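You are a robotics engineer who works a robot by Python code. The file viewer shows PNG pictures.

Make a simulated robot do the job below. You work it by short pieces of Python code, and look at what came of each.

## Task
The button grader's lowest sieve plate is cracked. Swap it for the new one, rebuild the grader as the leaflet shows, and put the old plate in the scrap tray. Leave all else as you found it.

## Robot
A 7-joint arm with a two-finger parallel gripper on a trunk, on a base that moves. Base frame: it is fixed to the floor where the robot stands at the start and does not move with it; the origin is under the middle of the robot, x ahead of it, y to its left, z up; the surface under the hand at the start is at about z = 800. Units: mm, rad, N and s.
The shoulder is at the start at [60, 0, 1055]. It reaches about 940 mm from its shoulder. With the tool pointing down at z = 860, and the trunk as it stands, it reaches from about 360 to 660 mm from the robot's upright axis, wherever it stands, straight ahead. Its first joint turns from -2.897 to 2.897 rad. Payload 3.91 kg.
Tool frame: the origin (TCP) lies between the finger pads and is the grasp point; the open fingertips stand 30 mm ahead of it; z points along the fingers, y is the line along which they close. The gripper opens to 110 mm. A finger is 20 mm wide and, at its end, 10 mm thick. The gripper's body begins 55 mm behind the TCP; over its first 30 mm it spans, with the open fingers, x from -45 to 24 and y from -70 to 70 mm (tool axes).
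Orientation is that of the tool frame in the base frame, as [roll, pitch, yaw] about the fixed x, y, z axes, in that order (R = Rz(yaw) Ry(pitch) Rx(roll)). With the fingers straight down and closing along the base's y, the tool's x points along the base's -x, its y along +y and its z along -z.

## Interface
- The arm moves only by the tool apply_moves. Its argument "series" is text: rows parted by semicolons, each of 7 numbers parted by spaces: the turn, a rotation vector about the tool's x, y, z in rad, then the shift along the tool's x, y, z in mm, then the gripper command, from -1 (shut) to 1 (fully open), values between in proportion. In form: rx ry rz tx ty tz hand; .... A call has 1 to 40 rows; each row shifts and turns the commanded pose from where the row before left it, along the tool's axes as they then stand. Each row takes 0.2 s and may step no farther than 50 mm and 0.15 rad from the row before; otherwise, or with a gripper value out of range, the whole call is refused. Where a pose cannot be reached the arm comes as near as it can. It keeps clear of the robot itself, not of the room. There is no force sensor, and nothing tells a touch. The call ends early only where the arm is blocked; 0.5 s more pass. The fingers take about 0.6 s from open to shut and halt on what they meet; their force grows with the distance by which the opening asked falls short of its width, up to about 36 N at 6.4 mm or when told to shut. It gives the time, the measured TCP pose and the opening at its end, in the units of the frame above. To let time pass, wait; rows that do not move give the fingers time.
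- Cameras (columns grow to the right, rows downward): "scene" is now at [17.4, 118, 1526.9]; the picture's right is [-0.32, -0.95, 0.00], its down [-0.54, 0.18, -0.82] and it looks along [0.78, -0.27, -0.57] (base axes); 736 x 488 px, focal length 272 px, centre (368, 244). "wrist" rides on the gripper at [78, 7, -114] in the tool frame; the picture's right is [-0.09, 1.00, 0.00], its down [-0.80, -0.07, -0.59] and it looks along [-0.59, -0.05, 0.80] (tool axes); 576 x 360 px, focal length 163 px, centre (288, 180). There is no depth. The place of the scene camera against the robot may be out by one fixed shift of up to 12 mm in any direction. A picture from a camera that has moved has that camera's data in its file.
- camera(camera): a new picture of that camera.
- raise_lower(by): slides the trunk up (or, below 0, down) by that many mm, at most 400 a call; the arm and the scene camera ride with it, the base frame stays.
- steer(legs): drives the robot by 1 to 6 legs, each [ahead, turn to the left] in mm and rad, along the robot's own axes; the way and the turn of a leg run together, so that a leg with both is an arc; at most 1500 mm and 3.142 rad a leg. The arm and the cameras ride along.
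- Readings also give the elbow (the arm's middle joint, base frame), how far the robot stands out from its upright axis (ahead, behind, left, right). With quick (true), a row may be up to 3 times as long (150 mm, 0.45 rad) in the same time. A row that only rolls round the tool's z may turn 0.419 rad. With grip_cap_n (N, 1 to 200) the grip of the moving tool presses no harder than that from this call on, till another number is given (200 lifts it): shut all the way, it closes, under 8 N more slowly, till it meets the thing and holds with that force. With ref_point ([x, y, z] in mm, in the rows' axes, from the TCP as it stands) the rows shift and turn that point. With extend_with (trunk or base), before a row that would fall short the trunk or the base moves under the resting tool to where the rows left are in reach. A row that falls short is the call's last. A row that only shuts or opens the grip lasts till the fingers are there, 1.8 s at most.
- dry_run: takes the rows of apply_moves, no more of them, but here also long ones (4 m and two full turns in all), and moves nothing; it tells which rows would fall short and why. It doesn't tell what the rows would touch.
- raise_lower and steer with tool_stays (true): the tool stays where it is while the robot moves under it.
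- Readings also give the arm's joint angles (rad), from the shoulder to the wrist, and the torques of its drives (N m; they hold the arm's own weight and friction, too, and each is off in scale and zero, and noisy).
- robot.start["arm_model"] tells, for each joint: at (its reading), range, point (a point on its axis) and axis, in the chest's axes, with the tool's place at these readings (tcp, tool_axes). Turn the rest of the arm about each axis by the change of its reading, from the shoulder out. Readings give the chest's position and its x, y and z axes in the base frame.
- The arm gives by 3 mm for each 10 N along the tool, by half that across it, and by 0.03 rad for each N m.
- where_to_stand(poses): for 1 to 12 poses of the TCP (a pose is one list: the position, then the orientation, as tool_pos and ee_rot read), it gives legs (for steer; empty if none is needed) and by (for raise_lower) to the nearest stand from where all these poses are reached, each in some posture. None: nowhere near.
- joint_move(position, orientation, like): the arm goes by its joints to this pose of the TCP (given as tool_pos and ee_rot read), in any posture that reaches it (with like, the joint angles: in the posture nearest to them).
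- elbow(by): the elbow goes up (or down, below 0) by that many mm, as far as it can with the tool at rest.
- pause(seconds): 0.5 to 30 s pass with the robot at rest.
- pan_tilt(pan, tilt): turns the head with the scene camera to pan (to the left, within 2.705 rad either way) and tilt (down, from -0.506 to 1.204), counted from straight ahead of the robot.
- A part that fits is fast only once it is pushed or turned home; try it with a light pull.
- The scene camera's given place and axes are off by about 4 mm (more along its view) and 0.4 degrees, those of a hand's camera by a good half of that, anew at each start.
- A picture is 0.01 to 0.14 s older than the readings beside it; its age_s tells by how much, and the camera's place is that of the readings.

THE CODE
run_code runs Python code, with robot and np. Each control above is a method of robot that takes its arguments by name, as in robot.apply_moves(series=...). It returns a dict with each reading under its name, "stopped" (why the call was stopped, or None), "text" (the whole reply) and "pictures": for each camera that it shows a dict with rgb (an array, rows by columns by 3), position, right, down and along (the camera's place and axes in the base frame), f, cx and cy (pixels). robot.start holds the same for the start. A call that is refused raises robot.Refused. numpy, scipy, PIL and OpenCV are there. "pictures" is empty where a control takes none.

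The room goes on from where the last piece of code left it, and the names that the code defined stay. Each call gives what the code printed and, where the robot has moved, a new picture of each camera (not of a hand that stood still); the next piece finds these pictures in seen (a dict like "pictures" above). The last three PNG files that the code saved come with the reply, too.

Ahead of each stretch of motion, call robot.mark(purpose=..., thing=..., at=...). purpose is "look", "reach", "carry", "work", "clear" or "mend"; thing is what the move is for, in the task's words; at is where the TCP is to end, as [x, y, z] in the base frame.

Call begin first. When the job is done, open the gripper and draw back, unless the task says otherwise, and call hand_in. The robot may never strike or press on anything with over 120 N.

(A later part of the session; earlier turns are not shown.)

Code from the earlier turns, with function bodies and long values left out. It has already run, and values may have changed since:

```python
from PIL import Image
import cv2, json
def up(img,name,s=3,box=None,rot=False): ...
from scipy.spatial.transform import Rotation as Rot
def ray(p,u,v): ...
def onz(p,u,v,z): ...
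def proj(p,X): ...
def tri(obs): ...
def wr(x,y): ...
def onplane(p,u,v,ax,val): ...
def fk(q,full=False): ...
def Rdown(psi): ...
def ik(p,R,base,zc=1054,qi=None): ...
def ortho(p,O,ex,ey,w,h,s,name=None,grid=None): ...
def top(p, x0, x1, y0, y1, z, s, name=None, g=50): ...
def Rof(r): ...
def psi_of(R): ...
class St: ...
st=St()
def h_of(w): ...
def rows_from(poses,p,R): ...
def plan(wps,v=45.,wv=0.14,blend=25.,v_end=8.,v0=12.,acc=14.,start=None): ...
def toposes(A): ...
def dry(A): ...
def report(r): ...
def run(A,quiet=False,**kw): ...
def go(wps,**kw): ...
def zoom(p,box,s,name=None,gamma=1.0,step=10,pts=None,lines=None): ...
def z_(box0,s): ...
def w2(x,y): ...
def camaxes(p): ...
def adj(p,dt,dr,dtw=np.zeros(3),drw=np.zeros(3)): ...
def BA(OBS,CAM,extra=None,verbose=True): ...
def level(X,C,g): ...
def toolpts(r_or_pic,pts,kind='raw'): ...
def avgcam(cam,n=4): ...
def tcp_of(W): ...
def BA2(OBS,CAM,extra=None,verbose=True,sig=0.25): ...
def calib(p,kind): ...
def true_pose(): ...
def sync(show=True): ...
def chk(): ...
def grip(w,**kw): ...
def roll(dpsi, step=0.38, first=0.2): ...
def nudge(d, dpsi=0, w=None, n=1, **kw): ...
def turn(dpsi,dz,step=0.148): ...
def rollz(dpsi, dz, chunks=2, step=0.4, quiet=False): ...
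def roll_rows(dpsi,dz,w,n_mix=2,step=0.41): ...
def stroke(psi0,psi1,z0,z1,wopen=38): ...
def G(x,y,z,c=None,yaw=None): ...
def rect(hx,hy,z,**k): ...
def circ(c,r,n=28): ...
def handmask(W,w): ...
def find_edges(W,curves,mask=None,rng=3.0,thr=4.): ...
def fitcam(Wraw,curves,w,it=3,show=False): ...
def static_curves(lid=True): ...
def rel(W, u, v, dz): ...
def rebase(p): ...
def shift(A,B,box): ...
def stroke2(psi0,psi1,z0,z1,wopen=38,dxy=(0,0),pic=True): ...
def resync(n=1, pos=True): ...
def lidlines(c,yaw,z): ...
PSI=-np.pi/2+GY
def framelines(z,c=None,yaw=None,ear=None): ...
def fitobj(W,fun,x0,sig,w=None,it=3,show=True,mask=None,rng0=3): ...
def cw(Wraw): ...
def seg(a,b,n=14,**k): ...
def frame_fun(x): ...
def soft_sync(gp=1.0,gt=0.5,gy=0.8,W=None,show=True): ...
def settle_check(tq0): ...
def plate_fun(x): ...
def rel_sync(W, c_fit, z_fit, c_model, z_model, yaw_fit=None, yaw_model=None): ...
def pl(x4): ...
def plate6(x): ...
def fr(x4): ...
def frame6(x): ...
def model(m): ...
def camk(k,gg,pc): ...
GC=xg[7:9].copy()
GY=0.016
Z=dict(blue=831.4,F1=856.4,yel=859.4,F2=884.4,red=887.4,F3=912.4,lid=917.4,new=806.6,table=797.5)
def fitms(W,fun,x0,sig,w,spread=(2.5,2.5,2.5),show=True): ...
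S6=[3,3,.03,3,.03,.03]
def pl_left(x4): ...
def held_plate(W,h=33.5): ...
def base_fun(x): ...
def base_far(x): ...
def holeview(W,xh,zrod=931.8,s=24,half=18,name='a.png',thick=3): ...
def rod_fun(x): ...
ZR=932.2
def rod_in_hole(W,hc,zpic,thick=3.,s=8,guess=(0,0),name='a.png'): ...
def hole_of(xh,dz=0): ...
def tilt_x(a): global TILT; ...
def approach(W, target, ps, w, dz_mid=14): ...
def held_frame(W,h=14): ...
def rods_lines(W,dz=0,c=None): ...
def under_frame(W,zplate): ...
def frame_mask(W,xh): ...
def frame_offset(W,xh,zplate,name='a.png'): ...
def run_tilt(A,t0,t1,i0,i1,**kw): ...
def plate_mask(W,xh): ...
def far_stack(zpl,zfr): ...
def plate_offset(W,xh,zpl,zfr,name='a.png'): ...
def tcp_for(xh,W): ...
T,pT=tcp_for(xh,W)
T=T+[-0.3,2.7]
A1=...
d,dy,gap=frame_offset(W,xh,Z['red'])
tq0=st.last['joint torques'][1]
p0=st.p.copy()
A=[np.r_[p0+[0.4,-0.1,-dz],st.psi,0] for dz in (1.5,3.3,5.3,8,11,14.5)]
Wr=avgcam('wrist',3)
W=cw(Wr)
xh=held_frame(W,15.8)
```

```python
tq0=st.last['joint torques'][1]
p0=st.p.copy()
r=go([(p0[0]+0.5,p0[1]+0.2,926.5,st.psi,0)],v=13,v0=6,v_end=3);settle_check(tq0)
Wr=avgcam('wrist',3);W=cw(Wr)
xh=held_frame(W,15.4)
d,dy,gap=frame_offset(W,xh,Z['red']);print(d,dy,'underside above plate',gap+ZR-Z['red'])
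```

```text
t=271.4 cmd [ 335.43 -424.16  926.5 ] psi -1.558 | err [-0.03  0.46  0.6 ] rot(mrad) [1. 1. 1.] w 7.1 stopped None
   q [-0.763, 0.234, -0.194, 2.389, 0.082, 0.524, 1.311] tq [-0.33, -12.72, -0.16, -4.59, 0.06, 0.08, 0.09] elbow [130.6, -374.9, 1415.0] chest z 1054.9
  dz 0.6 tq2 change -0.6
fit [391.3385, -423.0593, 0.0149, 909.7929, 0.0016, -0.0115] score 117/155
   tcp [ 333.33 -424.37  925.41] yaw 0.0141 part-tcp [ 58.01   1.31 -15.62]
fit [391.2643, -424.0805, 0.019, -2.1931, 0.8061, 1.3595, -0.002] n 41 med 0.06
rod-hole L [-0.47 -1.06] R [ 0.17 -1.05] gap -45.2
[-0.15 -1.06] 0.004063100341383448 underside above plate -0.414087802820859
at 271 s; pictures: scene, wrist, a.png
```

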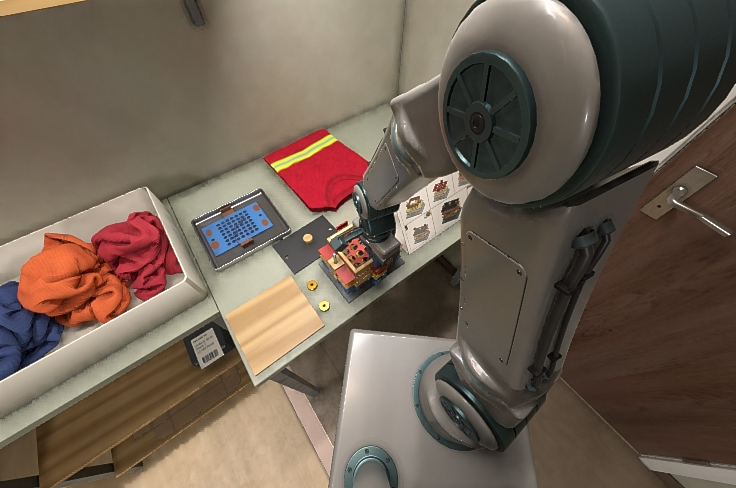

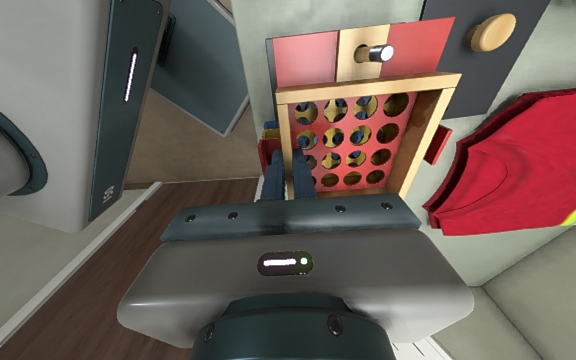

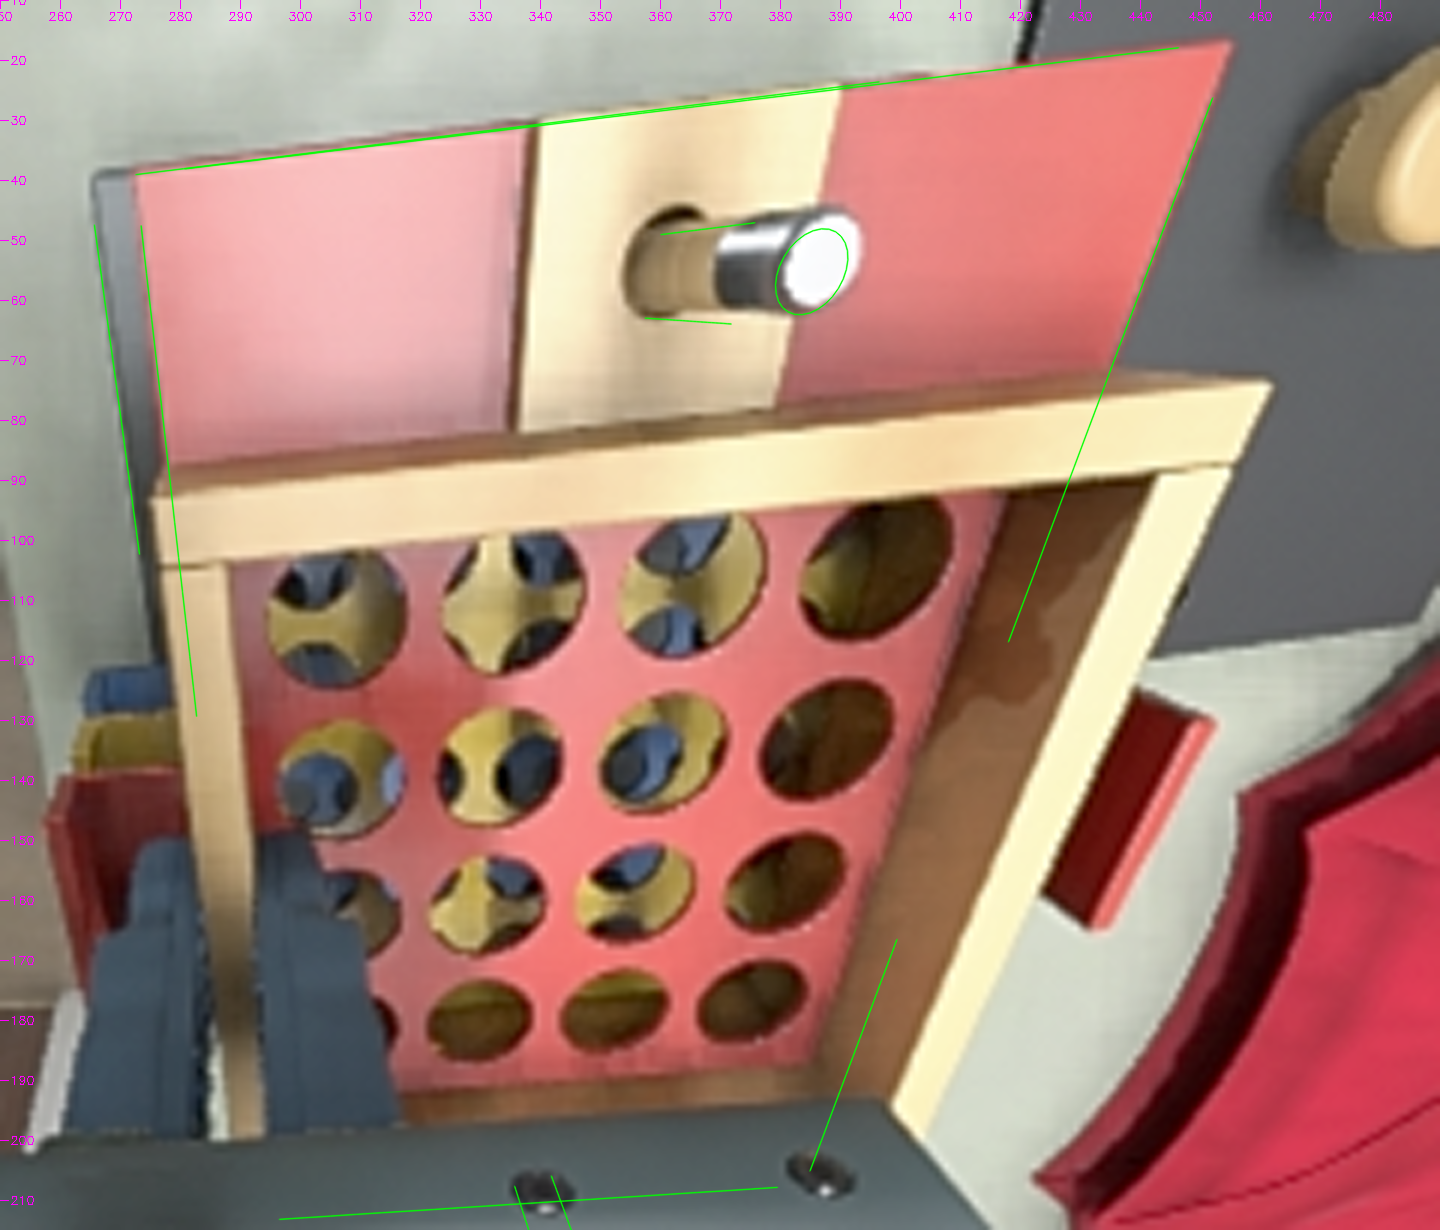

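```python
robot.mark(purpose='clear',thing='third frame',at=[337,-423,970])
grip(17)
Wr=avgcam('wrist',2);W=cw(Wr);xf=fitms(W,frame6,[*GC,GY,Z['F3'],0,0],S6,17);print(W['tcp'],st.last['tool_pos'])
p0=st.p.copy()
LC=np.array([544.2,-338.0]);ps=0.07
A1=plan([(p0[0],p0[1],955,st.psi,17,22),(p0[0]+22,p0[1]+6,974,st.psi+0.12,24),(LC[0]-10,LC[1]-4,965,ps-0.05,42),(LC[0],LC[1],925,ps,42),(LC[0],LC[1],866,ps,42,30)],v=40,blend=[8,18,22,12],v_end=6)
print(A1.round(2))
print(dry(A1))
```

```text
grip -> 17.1 t 271.9 None
fit [393.0653, -422.8015, 0.0099, 911.4256, 0.0035, -0.0094] score 134/176
[ 335.29 -423.72  926.68] [335.8, -423.4, 926.7]
[[ 335.43 -424.16  944.02   -1.56   17.  ]
 [ 346.13 -421.24  964.24   -1.5    20.4 ]
 [ 365.59 -414.64  973.58   -1.37   24.83]
 [ 381.86 -407.63  972.76   -1.24   26.49]
 [ 398.14 -400.62  971.93   -1.1    28.15]
 [ 414.41 -393.61  971.1    -0.97   29.8 ]
 [ 430.69 -386.6   970.27   -0.83   31.46]
 [ 446.96 -379.59  969.44   -0.7    33.12]
 [ 463.23 -372.57  968.61   -0.57   34.77]
 [ 479.51 -365.56  967.78   -0.43   36.43]
 [ 495.78 -358.55  966.96   -0.3    38.09]
 [ 512.05 -351.54  966.13   -0.16   39.74]
 [ 528.39 -344.51  964.68   -0.03   41.39]
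 [ 541.88 -338.93  934.12    0.06   42.  ]
 [ 544.2  -338.    902.94    0.07   42.  ]
 [ 544.2  -338.    878.19    0.07   42.  ]
 [ 544.2  -338.    866.      0.07   42.  ]]
every row is in reach
at 272 s; pictures: scene, wrist
```

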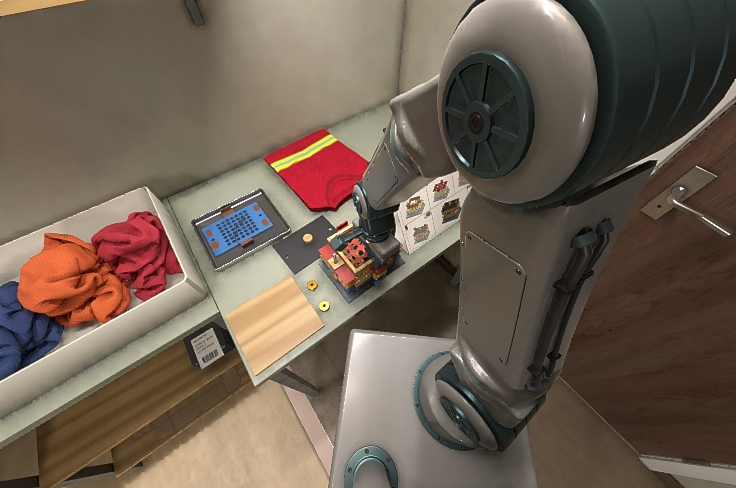

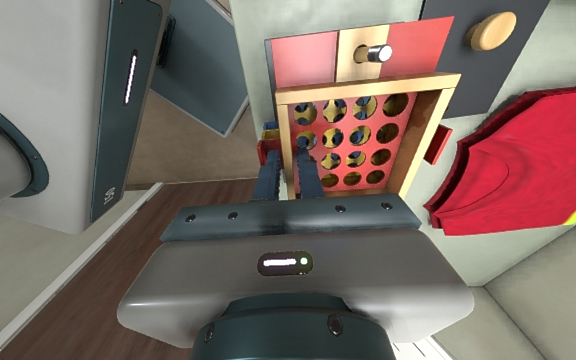

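```python
robot.mark(purpose='reach',thing='lid',at=[LC[0],LC[1],836.4])
r=run_tilt(A1,-0.003,0,2,10)
def lid_fun(x4,knob=True):
    cx,cy,yaw,z=x4;k=dict(c=(cx,cy),yaw=yaw)
    L=rect(61.8,91.8,z,**k)+circ(G(0,78,z,**k),5.2)+circ(G(0,-78,z,**k),5.2)
    if knob: L+=circ(G(0,0,z+25,**k),12.5)
    return L
def lid6(x,knob=True):
    cx,cy,yaw,z,tx,ty=x;C=np.array([cx,cy,z]);Rr=Rot.from_rotvec([tx,ty,0]).as_matrix()
    return [(np.array(c)-C)@Rr.T+C for c in lid_fun([cx,cy,yaw,z],knob)]
Wr=avgcam('wrist',4);W=cw(Wr)
xy=fitms(W,lid6,[*LC,0.07,802.5,0,0],[3,3,.03,1.5,.003,.003],42);print(W['tcp'],psi_of(W['R']))
_=zoom(W,(150,50,430,230),6,'a.png',0.7,lines=lid6(xy))
```

```text
t=275.9 cmd [ 544.2 -338.   866. ] psi 0.070 | err [-1.4 -0.3 -0.4] rot(mrad) [ 4. -1. -1.] w 41.8 stopped None
   q [-0.714, 0.73, 0.126, 1.714, -0.124, 0.707, 0.087] tq [-0.09, -25.05, 0.82, -5.02, -0.03, 0.1, 0.09] elbow [291.7, -373.8, 1312.1] chest z 1055.0
fit [546.109, -339.0692, 0.0622, 801.0815, 0.0099, -0.0005] score 108/147
[ 543.53 -337.67  864.59] 0.06547761725424887
at 276 s; pictures: scene, wrist, a.png
```

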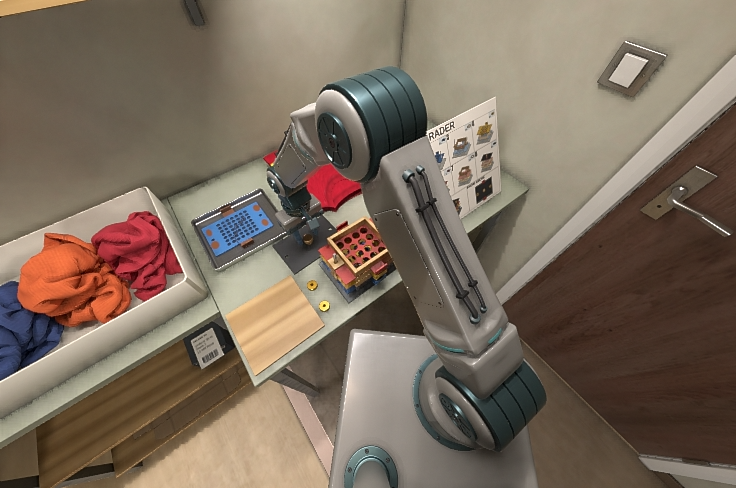

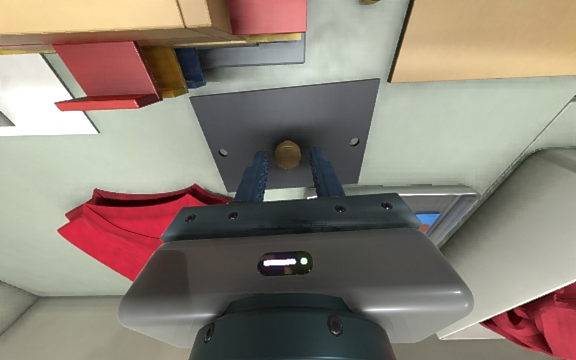

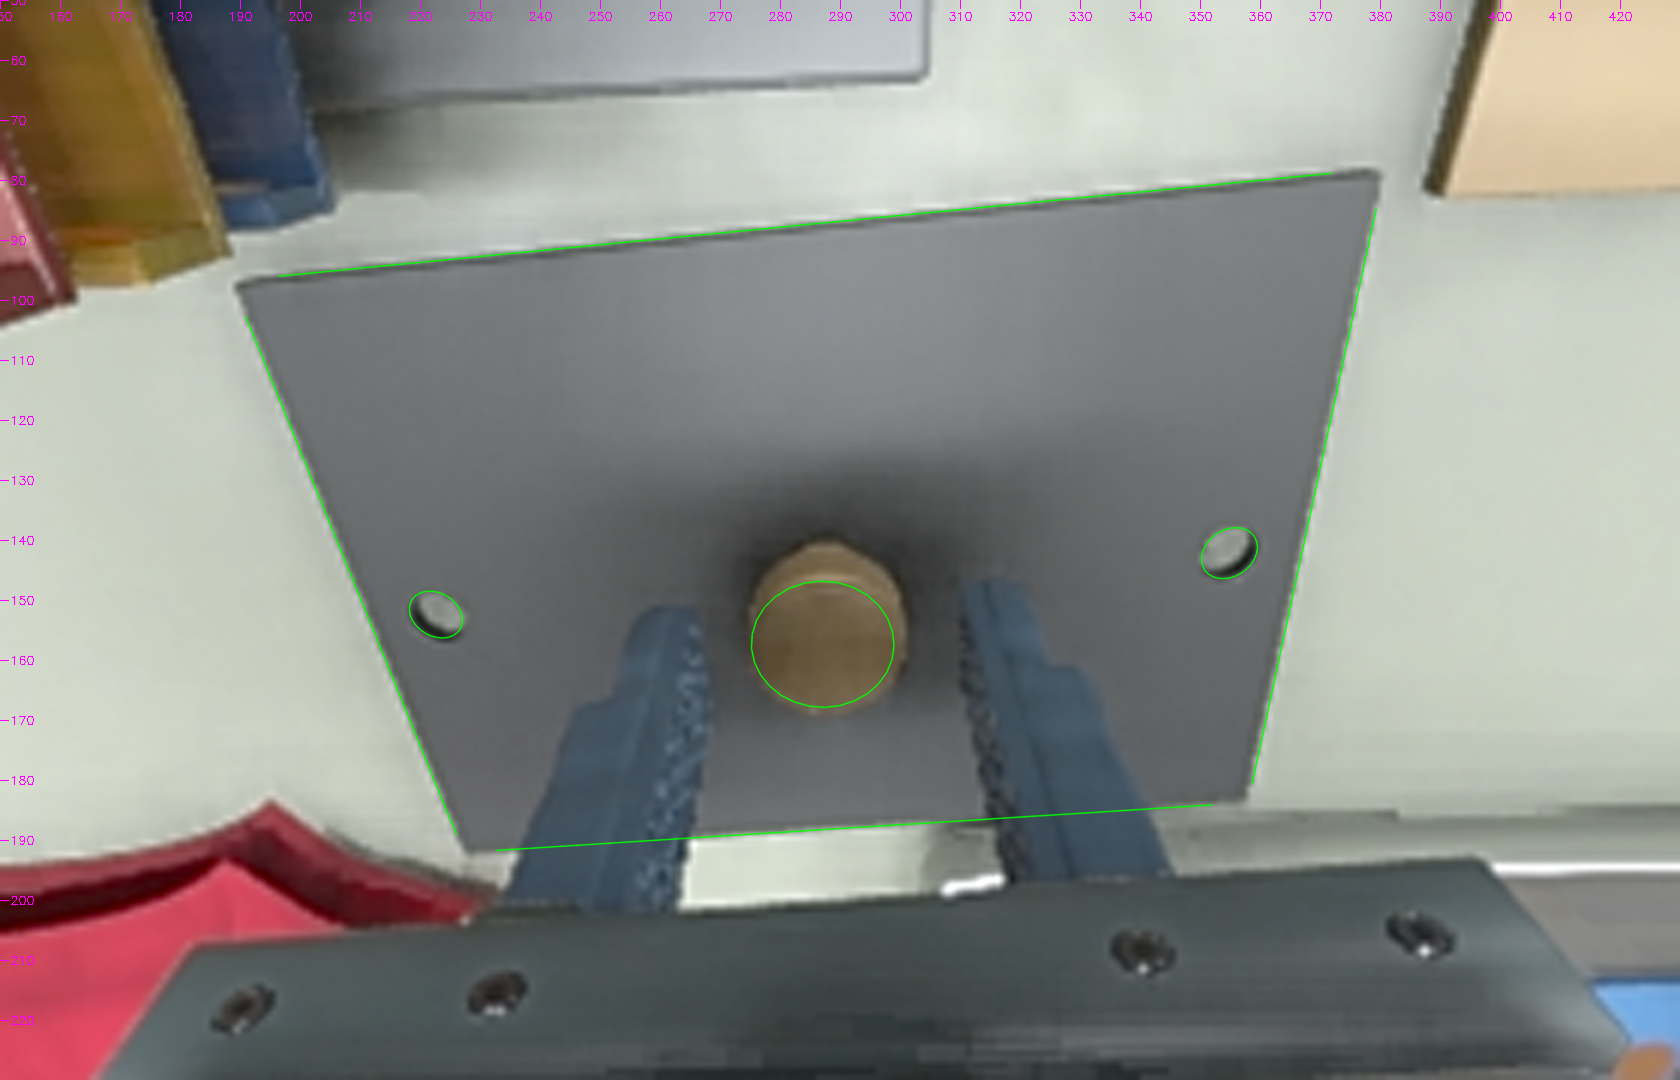

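```python
t=np.array([xy[0]-0.3,xy[1]+0.3,801.6+34.2])
ps=st.psi+(xy[2]-psi_of(W['R']))
approach(W,t,ps,42)
Wr=avgcam('wrist',3);W=cw(Wr)
SL=[3,3,.03,1.5,.003,.003]
x2=fitms(W,lambda x:lid6(x,False),xy,SL,42);print('tcp',W['tcp'],'part-tcp',np.r_[x2[:2],x2[3]]-W['tcp'],'yaw',psi_of(W['R']))
off=x2[:2]-W['tcp'][:2];xh=x2
if abs(off[0])<2.5 and abs(off[1])<2.0 and 31<W['tcp'][2]-x2[3]<38:
    grip(0)
    Wr=avgcam('wrist',3);W=cw(Wr);xh=fitms(W,lambda x:lid6(x,False),x2,SL,28);print('part-tcp',np.r_[xh[:2],xh[3]]-W['tcp'],'yaw',psi_of(W['R']))
_=zoom(W,(150,50,430,230),6,'a.png',0.7,lines=lid6(xh))
```

```text
approach by [  2.28  -1.1  -28.79]
t=277.0 cmd [ 546.48 -339.1   837.21] psi 0.067 | err [-1.58 -0.8  -1.11] rot(mrad) [ 4.  0. -0.] w 41.8 stopped None
   q [-0.716, 0.787, 0.117, 1.705, -0.131, 0.656, 0.089] tq [0.19, -24.99, 0.89, -4.73, -0.16, 0.04, 0.04] elbow [304.4, -372.6, 1297.2] chest z 1055.0
fit [545.1139, -339.262, 0.0628, 802.3927, 0.0033, 0.0003] score 95/122
tcp [ 544.71 -339.62  837.01] part-tcp [  0.4    0.36 -34.61] yaw 0.06641500079747874
grip -> 26.8 t 277.7 None
fit [545.9781, -338.1547, 0.0619, 800.8154, 0.0012, 0.0002] score 93/122
part-tcp [  0.24   0.02 -34.31] yaw 0.06638992210233637
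at 278 s; pictures: scene, wrist, a.png
```

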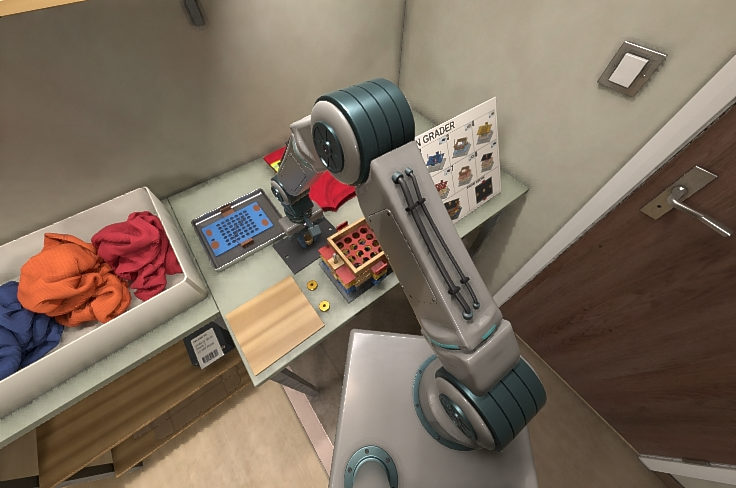

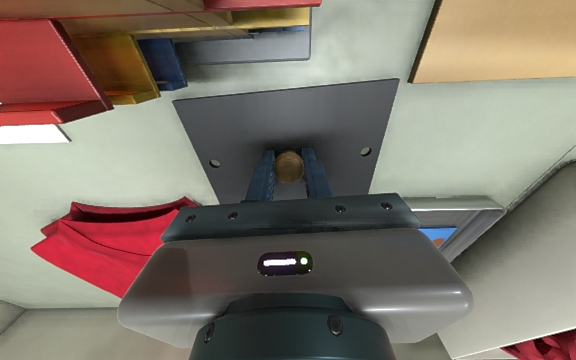

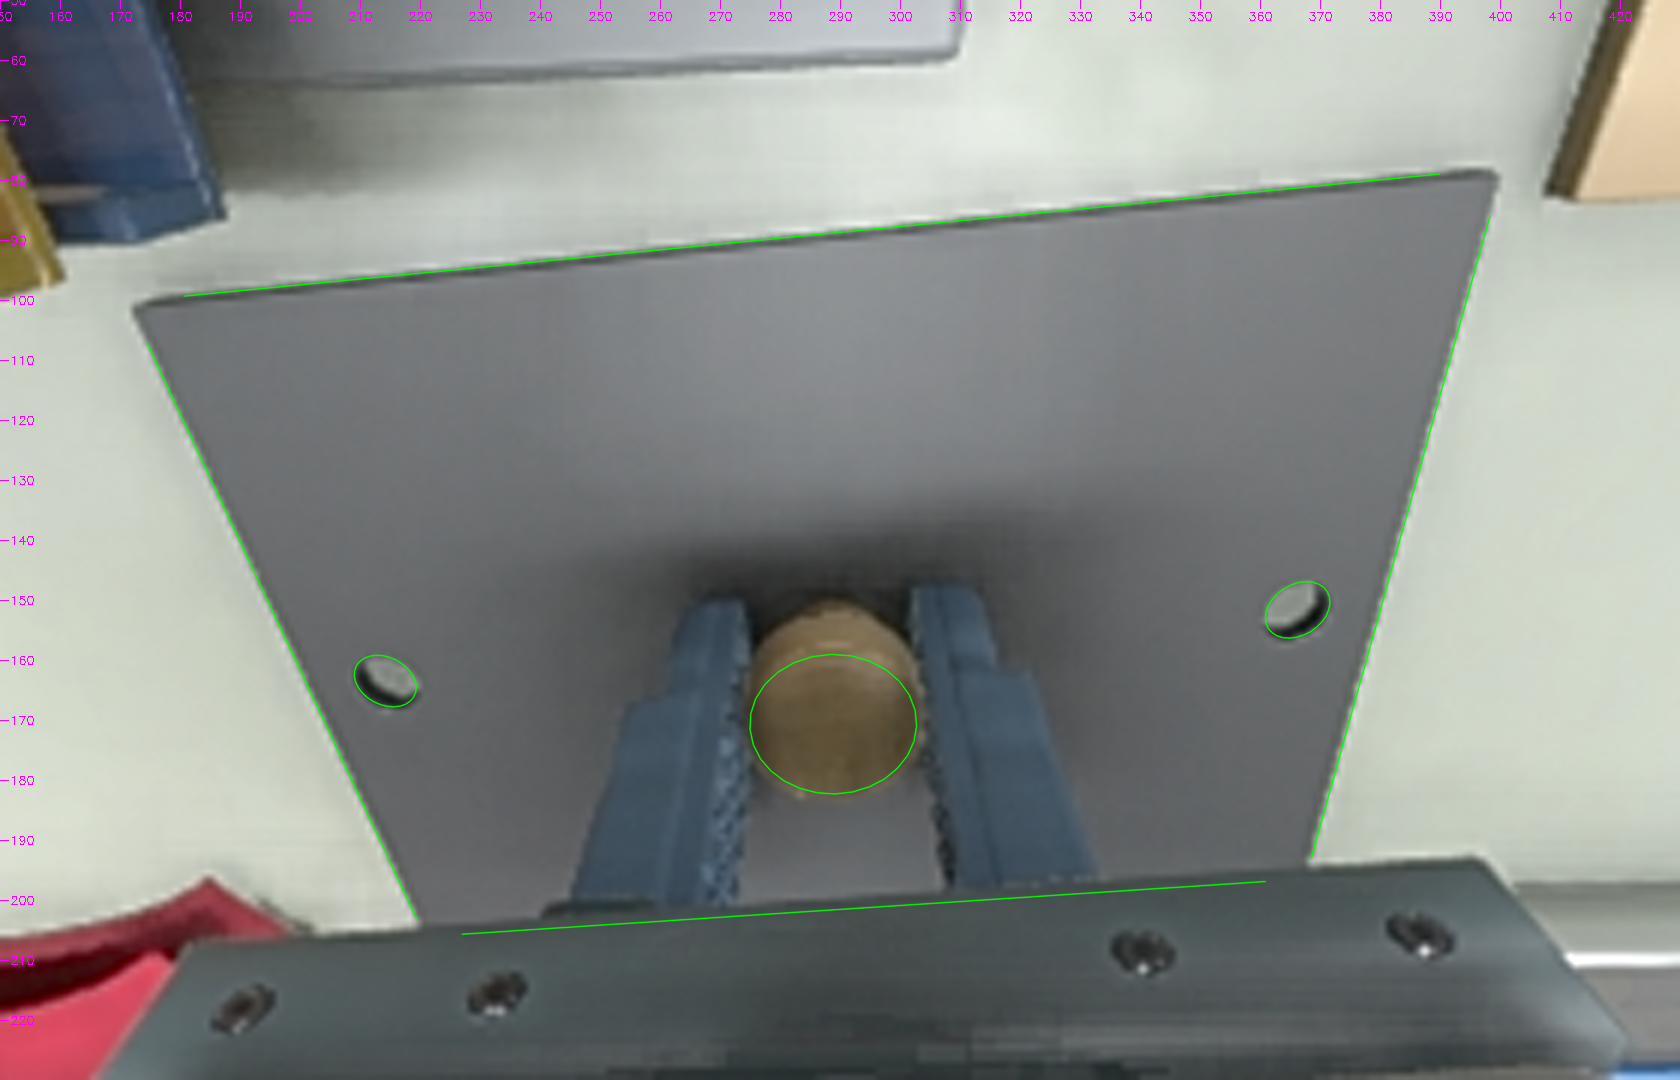

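```python
p0=st.p.copy()
T=np.array(GC[:2])+[-0.2+0.8,0.3];psL=GY+0.0045
robot.mark(purpose='carry',thing='lid, onto the rods',at=[GC[0],GC[1],951.5])
A1=plan([(p0[0],p0[1],870,st.psi,0,20),(p0[0]+1,p0[1],945,st.psi,0,34),(p0[0]-10,p0[1]-6,993,st.psi-0.005,0,36),(T[0]+14,T[1]+8,995,psL,0,36),(T[0],T[1],978,psL,0,15)],v=36,v0=6,blend=[10,15,30,12],v_end=5)
print(A1[:,:3].round(0))
r=run(A1)
Wr=avgcam('wrist',4);W=cw(Wr)
xh=fitms(W,lambda x:lid6(x,False),[*W['tcp'][:2],psi_of(W['R'])-0.004,W['tcp'][2]-34.3,0,0],[2,2,.01,1.5,.01,.01],28,spread=(1,1,1));print('tcp',W['tcp'],'part-tcp',np.r_[xh[:2],xh[3]]-W['tcp'],'yaw',psi_of(W['R']))
_=zoom(W,(130,30,450,230),5,'a.png',0.7,lines=lid6(xh)+circ(G(0,78,ZR),3)+circ(G(0,-78,ZR),3))
```

```text
[[ 546. -339.  849.]
 [ 547. -339.  869.]
 [ 547. -339.  898.]
 [ 547. -339.  929.]
 [ 544. -341.  962.]
 [ 529. -349.  990.]
 [ 500. -365.  994.]
 [ 470. -380.  994.]
 [ 440. -396.  994.]
 [ 413. -411.  995.]
 [ 399. -419.  986.]
 [ 393. -422.  978.]]
t=280.6 cmd [ 392.93 -422.18  978.  ] psi 0.021 | err [-2.53 -0.62 -1.2 ] rot(mrad) [ 1.  1. -2.] w 26.8 stopped None
   q [-0.492, 0.232, 0.129, 2.175, -0.04, 0.74, -0.117] tq [-0.02, -14.8, 0.32, -5.46, -0.21, 0.03, 0.08] elbow [128.5, -392.9, 1414.7] chest z 1055.0
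fit [391.7168, -420.6986, 0.0144, 942.4356, -0.0047, 0.0116] score 84/114
tcp [ 390.84 -421.03  976.96] part-tcp [  0.88   0.33 -34.53] yaw 0.018552365892170842
at 281 s; pictures: scene, wrist, a.png
```

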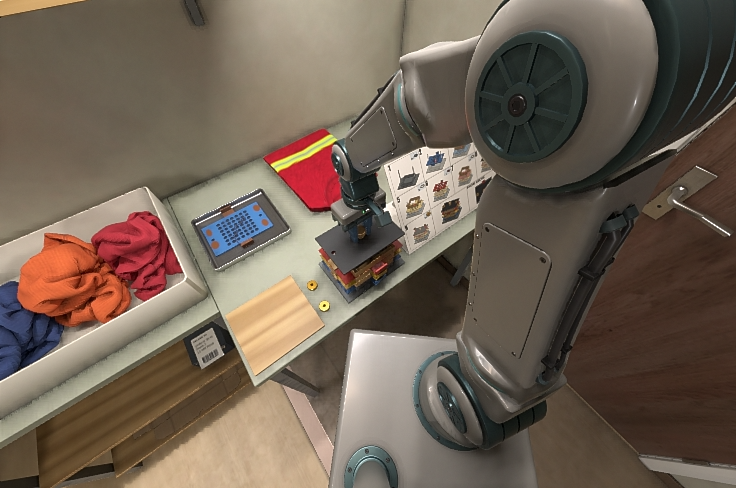

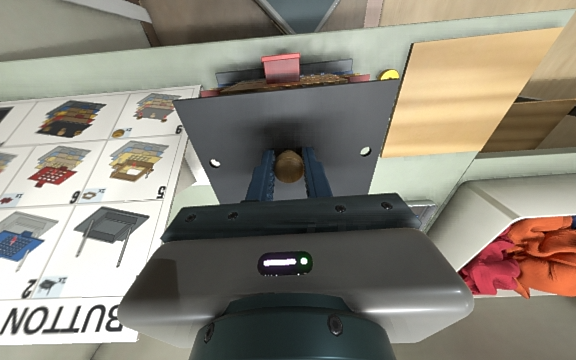

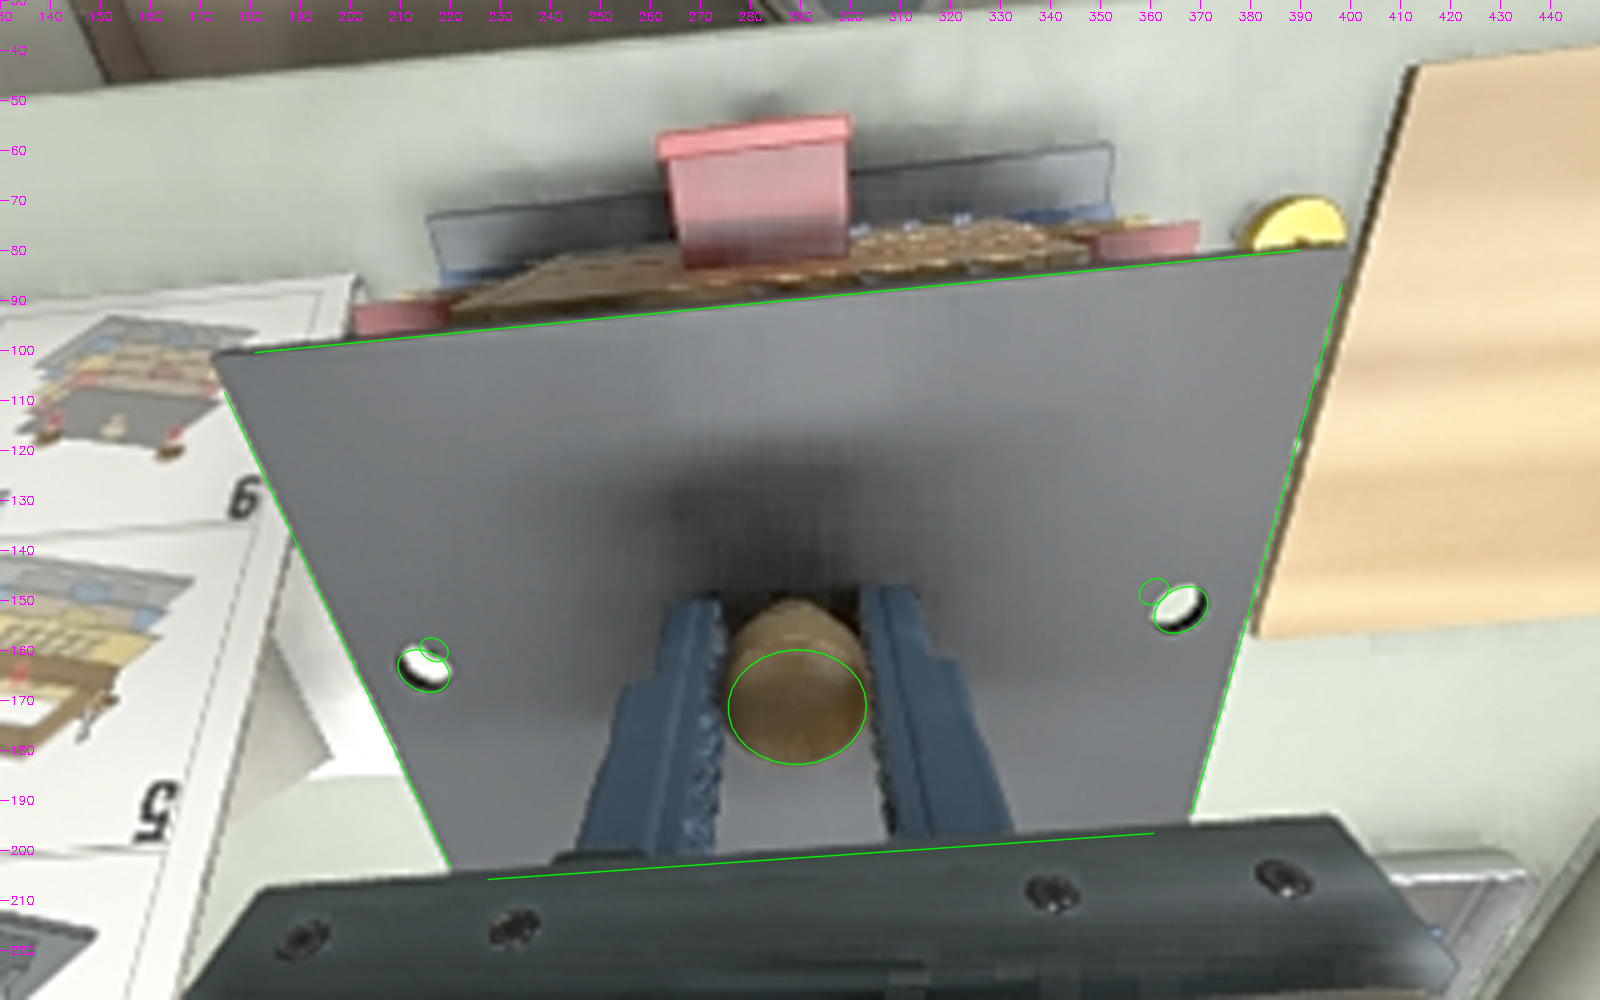

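```python
def near_stack(x):
    cx,cy,yaw,dz,px,py=x;k=dict(c=(cx,cy),yaw=yaw);kp=dict(c=(cx+px,cy+py),yaw=yaw);zb=803.5+dz;zp=Z['red']+dz
    return [seg((-75,98,zb),(-75,32,zb),20,**k),seg((-75,-98,zb),(-75,-32,zb),20,**k),seg((-74,100,zb),(-62,100,zb),8,**k),seg((-74,-100,zb),(-62,-100,zb),8,**k),
            seg((-62,91,zp),(-62,70,zp),10,**kp),seg((-62,-91,zp),(-62,-70,zp),10,**kp),seg((-61,92,zp),(-56,92,zp),5,**kp),seg((-61,-92,zp),(-56,-92,zp),5,**kp),
            seg((-86.2,17,zp+14.4),(-86.2,-17,zp+14.4),12,**kp),seg((-82.2,17,zp+14.4),(-82.2,-17,zp+14.4),12,**kp),seg((-80,18,zp),(-64,18,zp),8,**kp),seg((-80,-18,zp),(-64,-18,zp),8,**kp)]
def held_lid(W):
    x=fitms(W,lambda x:lid6(x,False),[*W['tcp'][:2],psi_of(W['R'])-0.004,W['tcp'][2]-34.3,0,0],[2,2,.01,1.5,.01,.01],28,spread=(1,1,1))
    print('   tcp',W['tcp'],'part-tcp',np.r_[x[:2],x[3]]-W['tcp'],'yaw %.4f'%psi_of(W['R']));return x
def lid_offset(W,xh,name='a.png'):
    m=handmask(W,28);P=np.array([G(a,b,c,c=xh[:2],yaw=xh[2]) for a in(-62.5,62.5) for b in(-92.5,92.5) for c in(xh[3],xh[3]-5)])
    cv2.fillConvexPoly(m,cv2.convexHull(proj(W,P).astype(np.int32)),1)
    x=fitobj(W,near_stack,[*GC,GY,0,0,0.6],[2,2,.003,1.2,.6,.6],mask=m,it=4,rng0=2.5)
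    d=x[:2]-xh[:2];gap=xh[3]-5-(ZR+x[3]);print('stack-lid',d,'dyaw %.4f'%(x[2]-xh[2]),'gap %.1f'%gap)
    rods=circ(G(0,78,ZR+x[3],c=x[:2],yaw=x[2]),3)+circ(G(0,-78,ZR+x[3],c=x[:2],yaw=x[2]),3)
    _=zoom(W,(190,45,390,180),9,name,0.7,lines=near_stack(x)+rods)
    return d,x[2]-xh[2],gap,x
d,dy,gap,xs=lid_offset(W,xh)
```

```text
fit [391.8324, -422.0099, 0.0159, 0.7683, 0.0373, 0.6467] n 117 med 0.21
stack-lid [ 0.12 -1.31] dyaw 0.0015 gap 4.5
at 281 s; pictures: a.png
```

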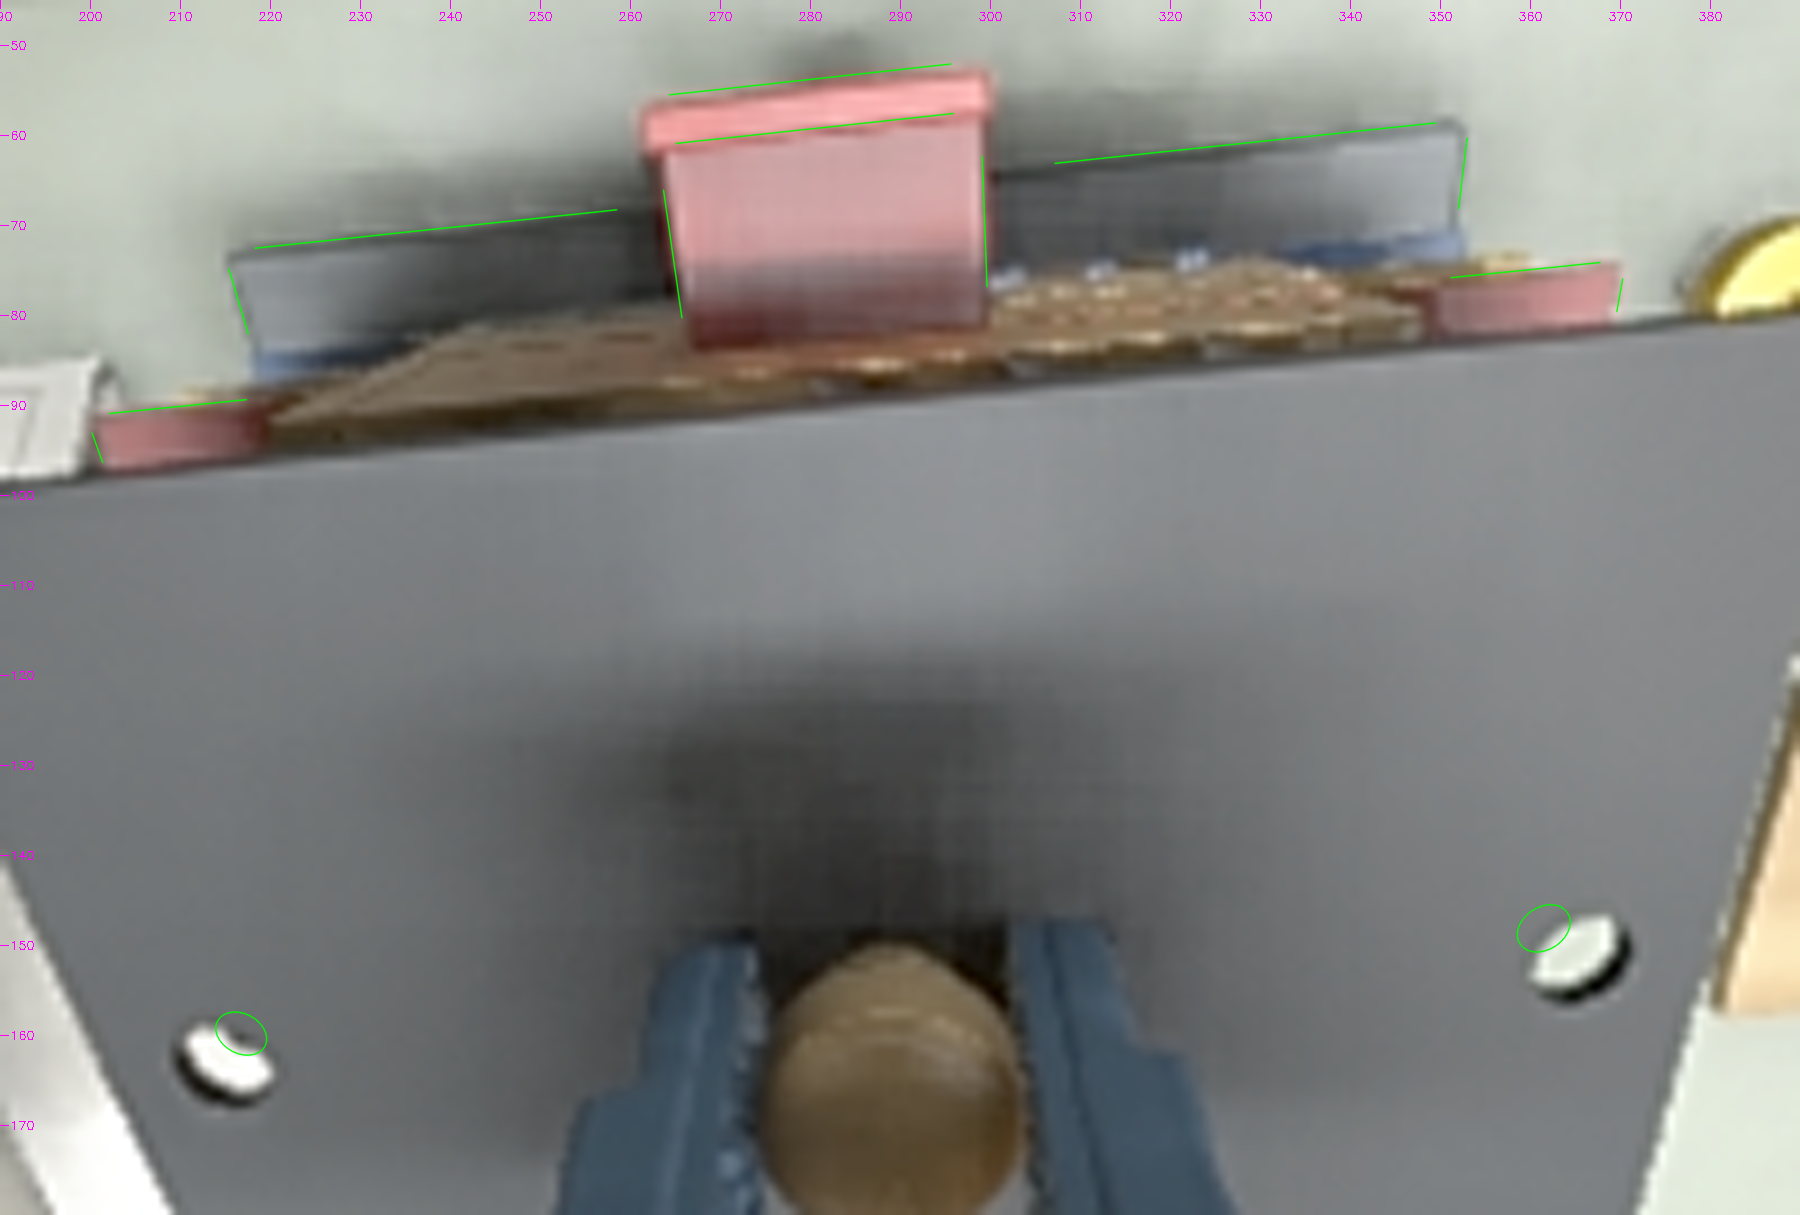

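```python
r=nudge([0.2,-1.1,-2.6],dpsi=0.001,n=1)
Wr=avgcam('wrist',4);W=cw(Wr);xh=held_lid(W)
d,dy,gap,xs=lid_offset(W,xh)
rods=circ(G(0,78,ZR+xs[3],c=xs[:2],yaw=xs[2]),3)+circ(G(0,-78,ZR+xs[3],c=xs[:2],yaw=xs[2]),3)
ims=[]
for box in [(203,152,227,176),(354,140,378,164)]:
    ims.append(np.vstack([zoom(W,box,24,None,0.7,step=5),zoom(W,box,24,None,0.7,step=5,lines=rods+lid6(xh,False))]))
Image.fromarray(np.hstack(ims)).save('a.png')
```

```text
t=281.1 cmd [ 393.13 -423.28  975.4 ] psi 0.022 | err [-0.43  0.68 -2.8 ] rot(mrad) [ 1.  3. -3.] w 26.8 stopped None
   q [-0.494, 0.241, 0.129, 2.173, -0.044, 0.735, -0.115] tq [-0.27, -15.84, 0.47, -5.7, -0.07, 0.24, 0.1] elbow [133.7, -397.7, 1418.2] chest z 1055.0
fit [394.2634, -421.9379, 0.0153, 939.7227, -0.0053, 0.0082] score 93/111
   tcp [ 393.36 -422.11  974.32] part-tcp [  0.9    0.17 -34.6 ] yaw 0.0187
fit [392.8375, -423.5214, 0.0151, 0.5568, 0.007, 0.8229] n 118 med 0.23
stack-lid [-1.43 -1.58] dyaw -0.0002 gap 2.0
at 281 s; pictures: scene, wrist, a.png
```

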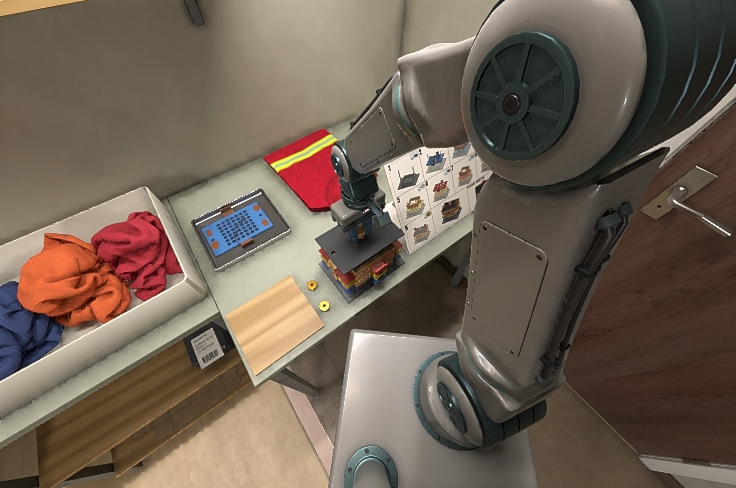

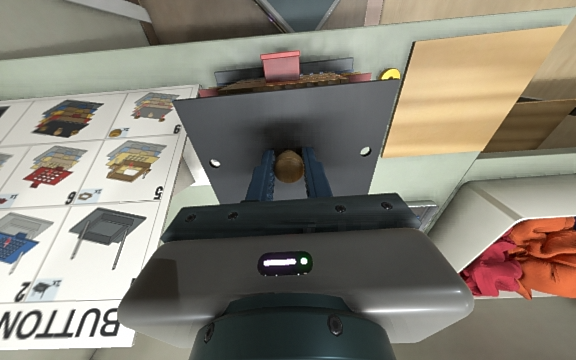

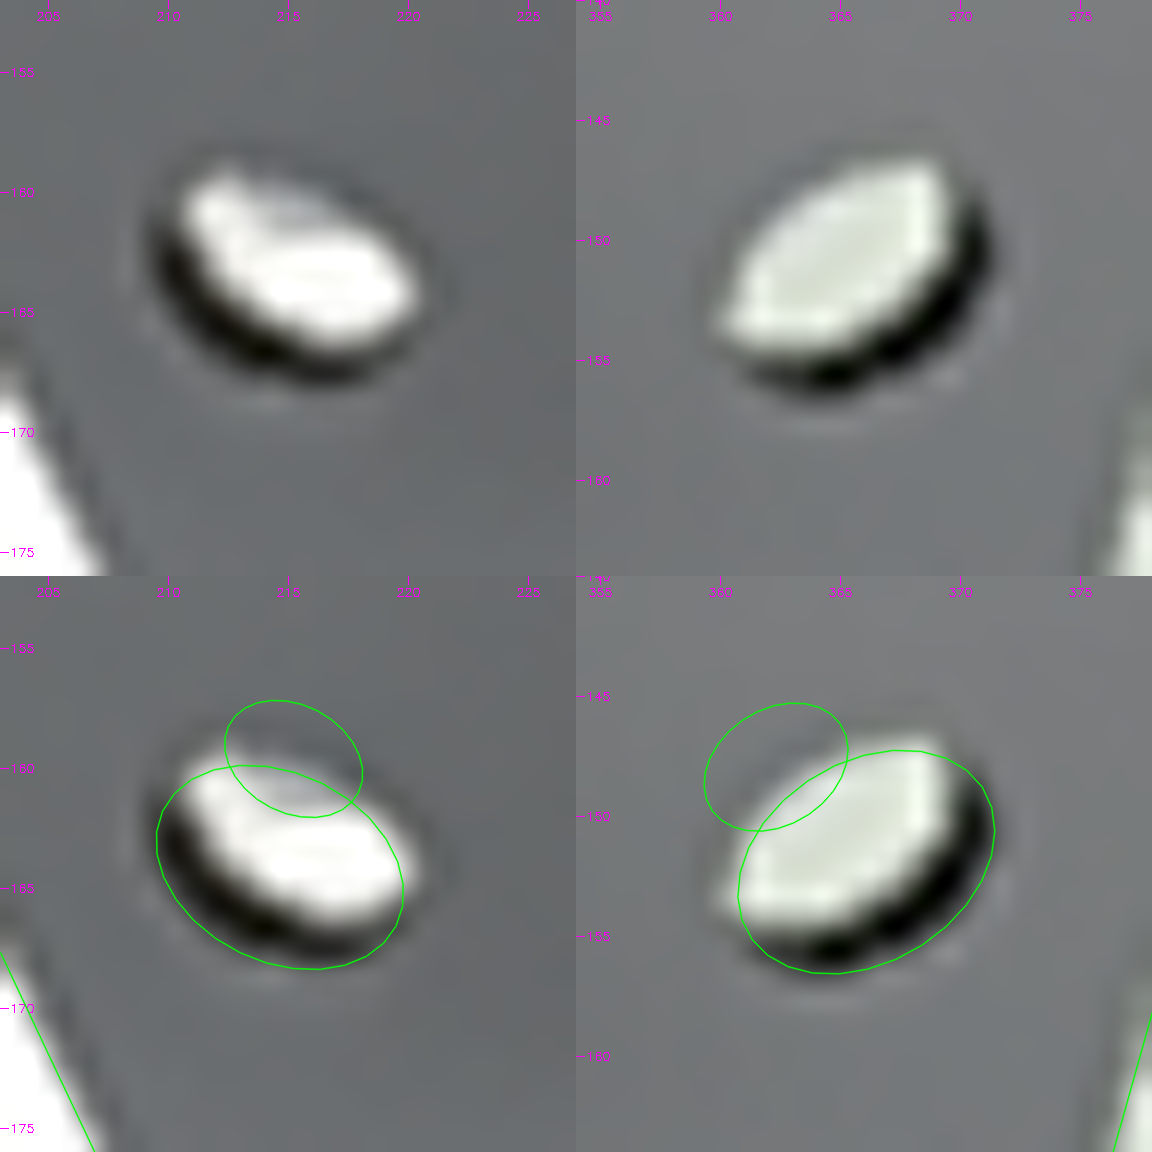

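```python
r=nudge([-0.7,-1.2,-0.4],n=1)
Wr=avgcam('wrist',4);W=cw(Wr);xh=held_lid(W)
d,dy,gap,xs=lid_offset(W,xh)
def holes_pic(W,xh,xs):
    rods=circ(G(0,78,ZR+xs[3],c=xs[:2],yaw=xs[2]),3)+circ(G(0,-78,ZR+xs[3],c=xs[:2],yaw=xs[2]),3)
    ims=[]
    for box in [(203,152,227,176),(354,140,378,164)]:
        ims.append(np.vstack([zoom(W,box,24,None,0.7,step=5),zoom(W,box,24,None,0.7,step=5,lines=rods+lid6(xh,False))]))
    Image.fromarray(np.hstack(ims)).save('a.png')
holes_pic(W,xh,xs)
```

```text
t=281.7 cmd [ 392.43 -424.48  975.  ] psi 0.022 | err [-0.63  0.98 -2.1 ] rot(mrad) [ 1.  3. -3.] w 26.8 stopped None
   q [-0.492, 0.241, 0.127, 2.175, -0.042, 0.731, -0.119] tq [0.34, -15.1, 0.31, -5.49, -0.07, 0.03, 0.02] elbow [133.0, -398.3, 1415.6] chest z 1055.0
fit [393.1119, -421.1794, 0.0165, 939.5142, -0.0043, 0.0086] score 95/112
   tcp [ 392.19 -421.4   974.1 ] part-tcp [  0.92   0.22 -34.58] yaw 0.0202
fit [392.4699, -421.5129, 0.0169, 1.78, -0.0153, 0.4456] n 114 med 0.18
stack-lid [-0.64 -0.33] dyaw 0.0004 gap 0.5
at 282 s; pictures: scene, wrist, a.png
```

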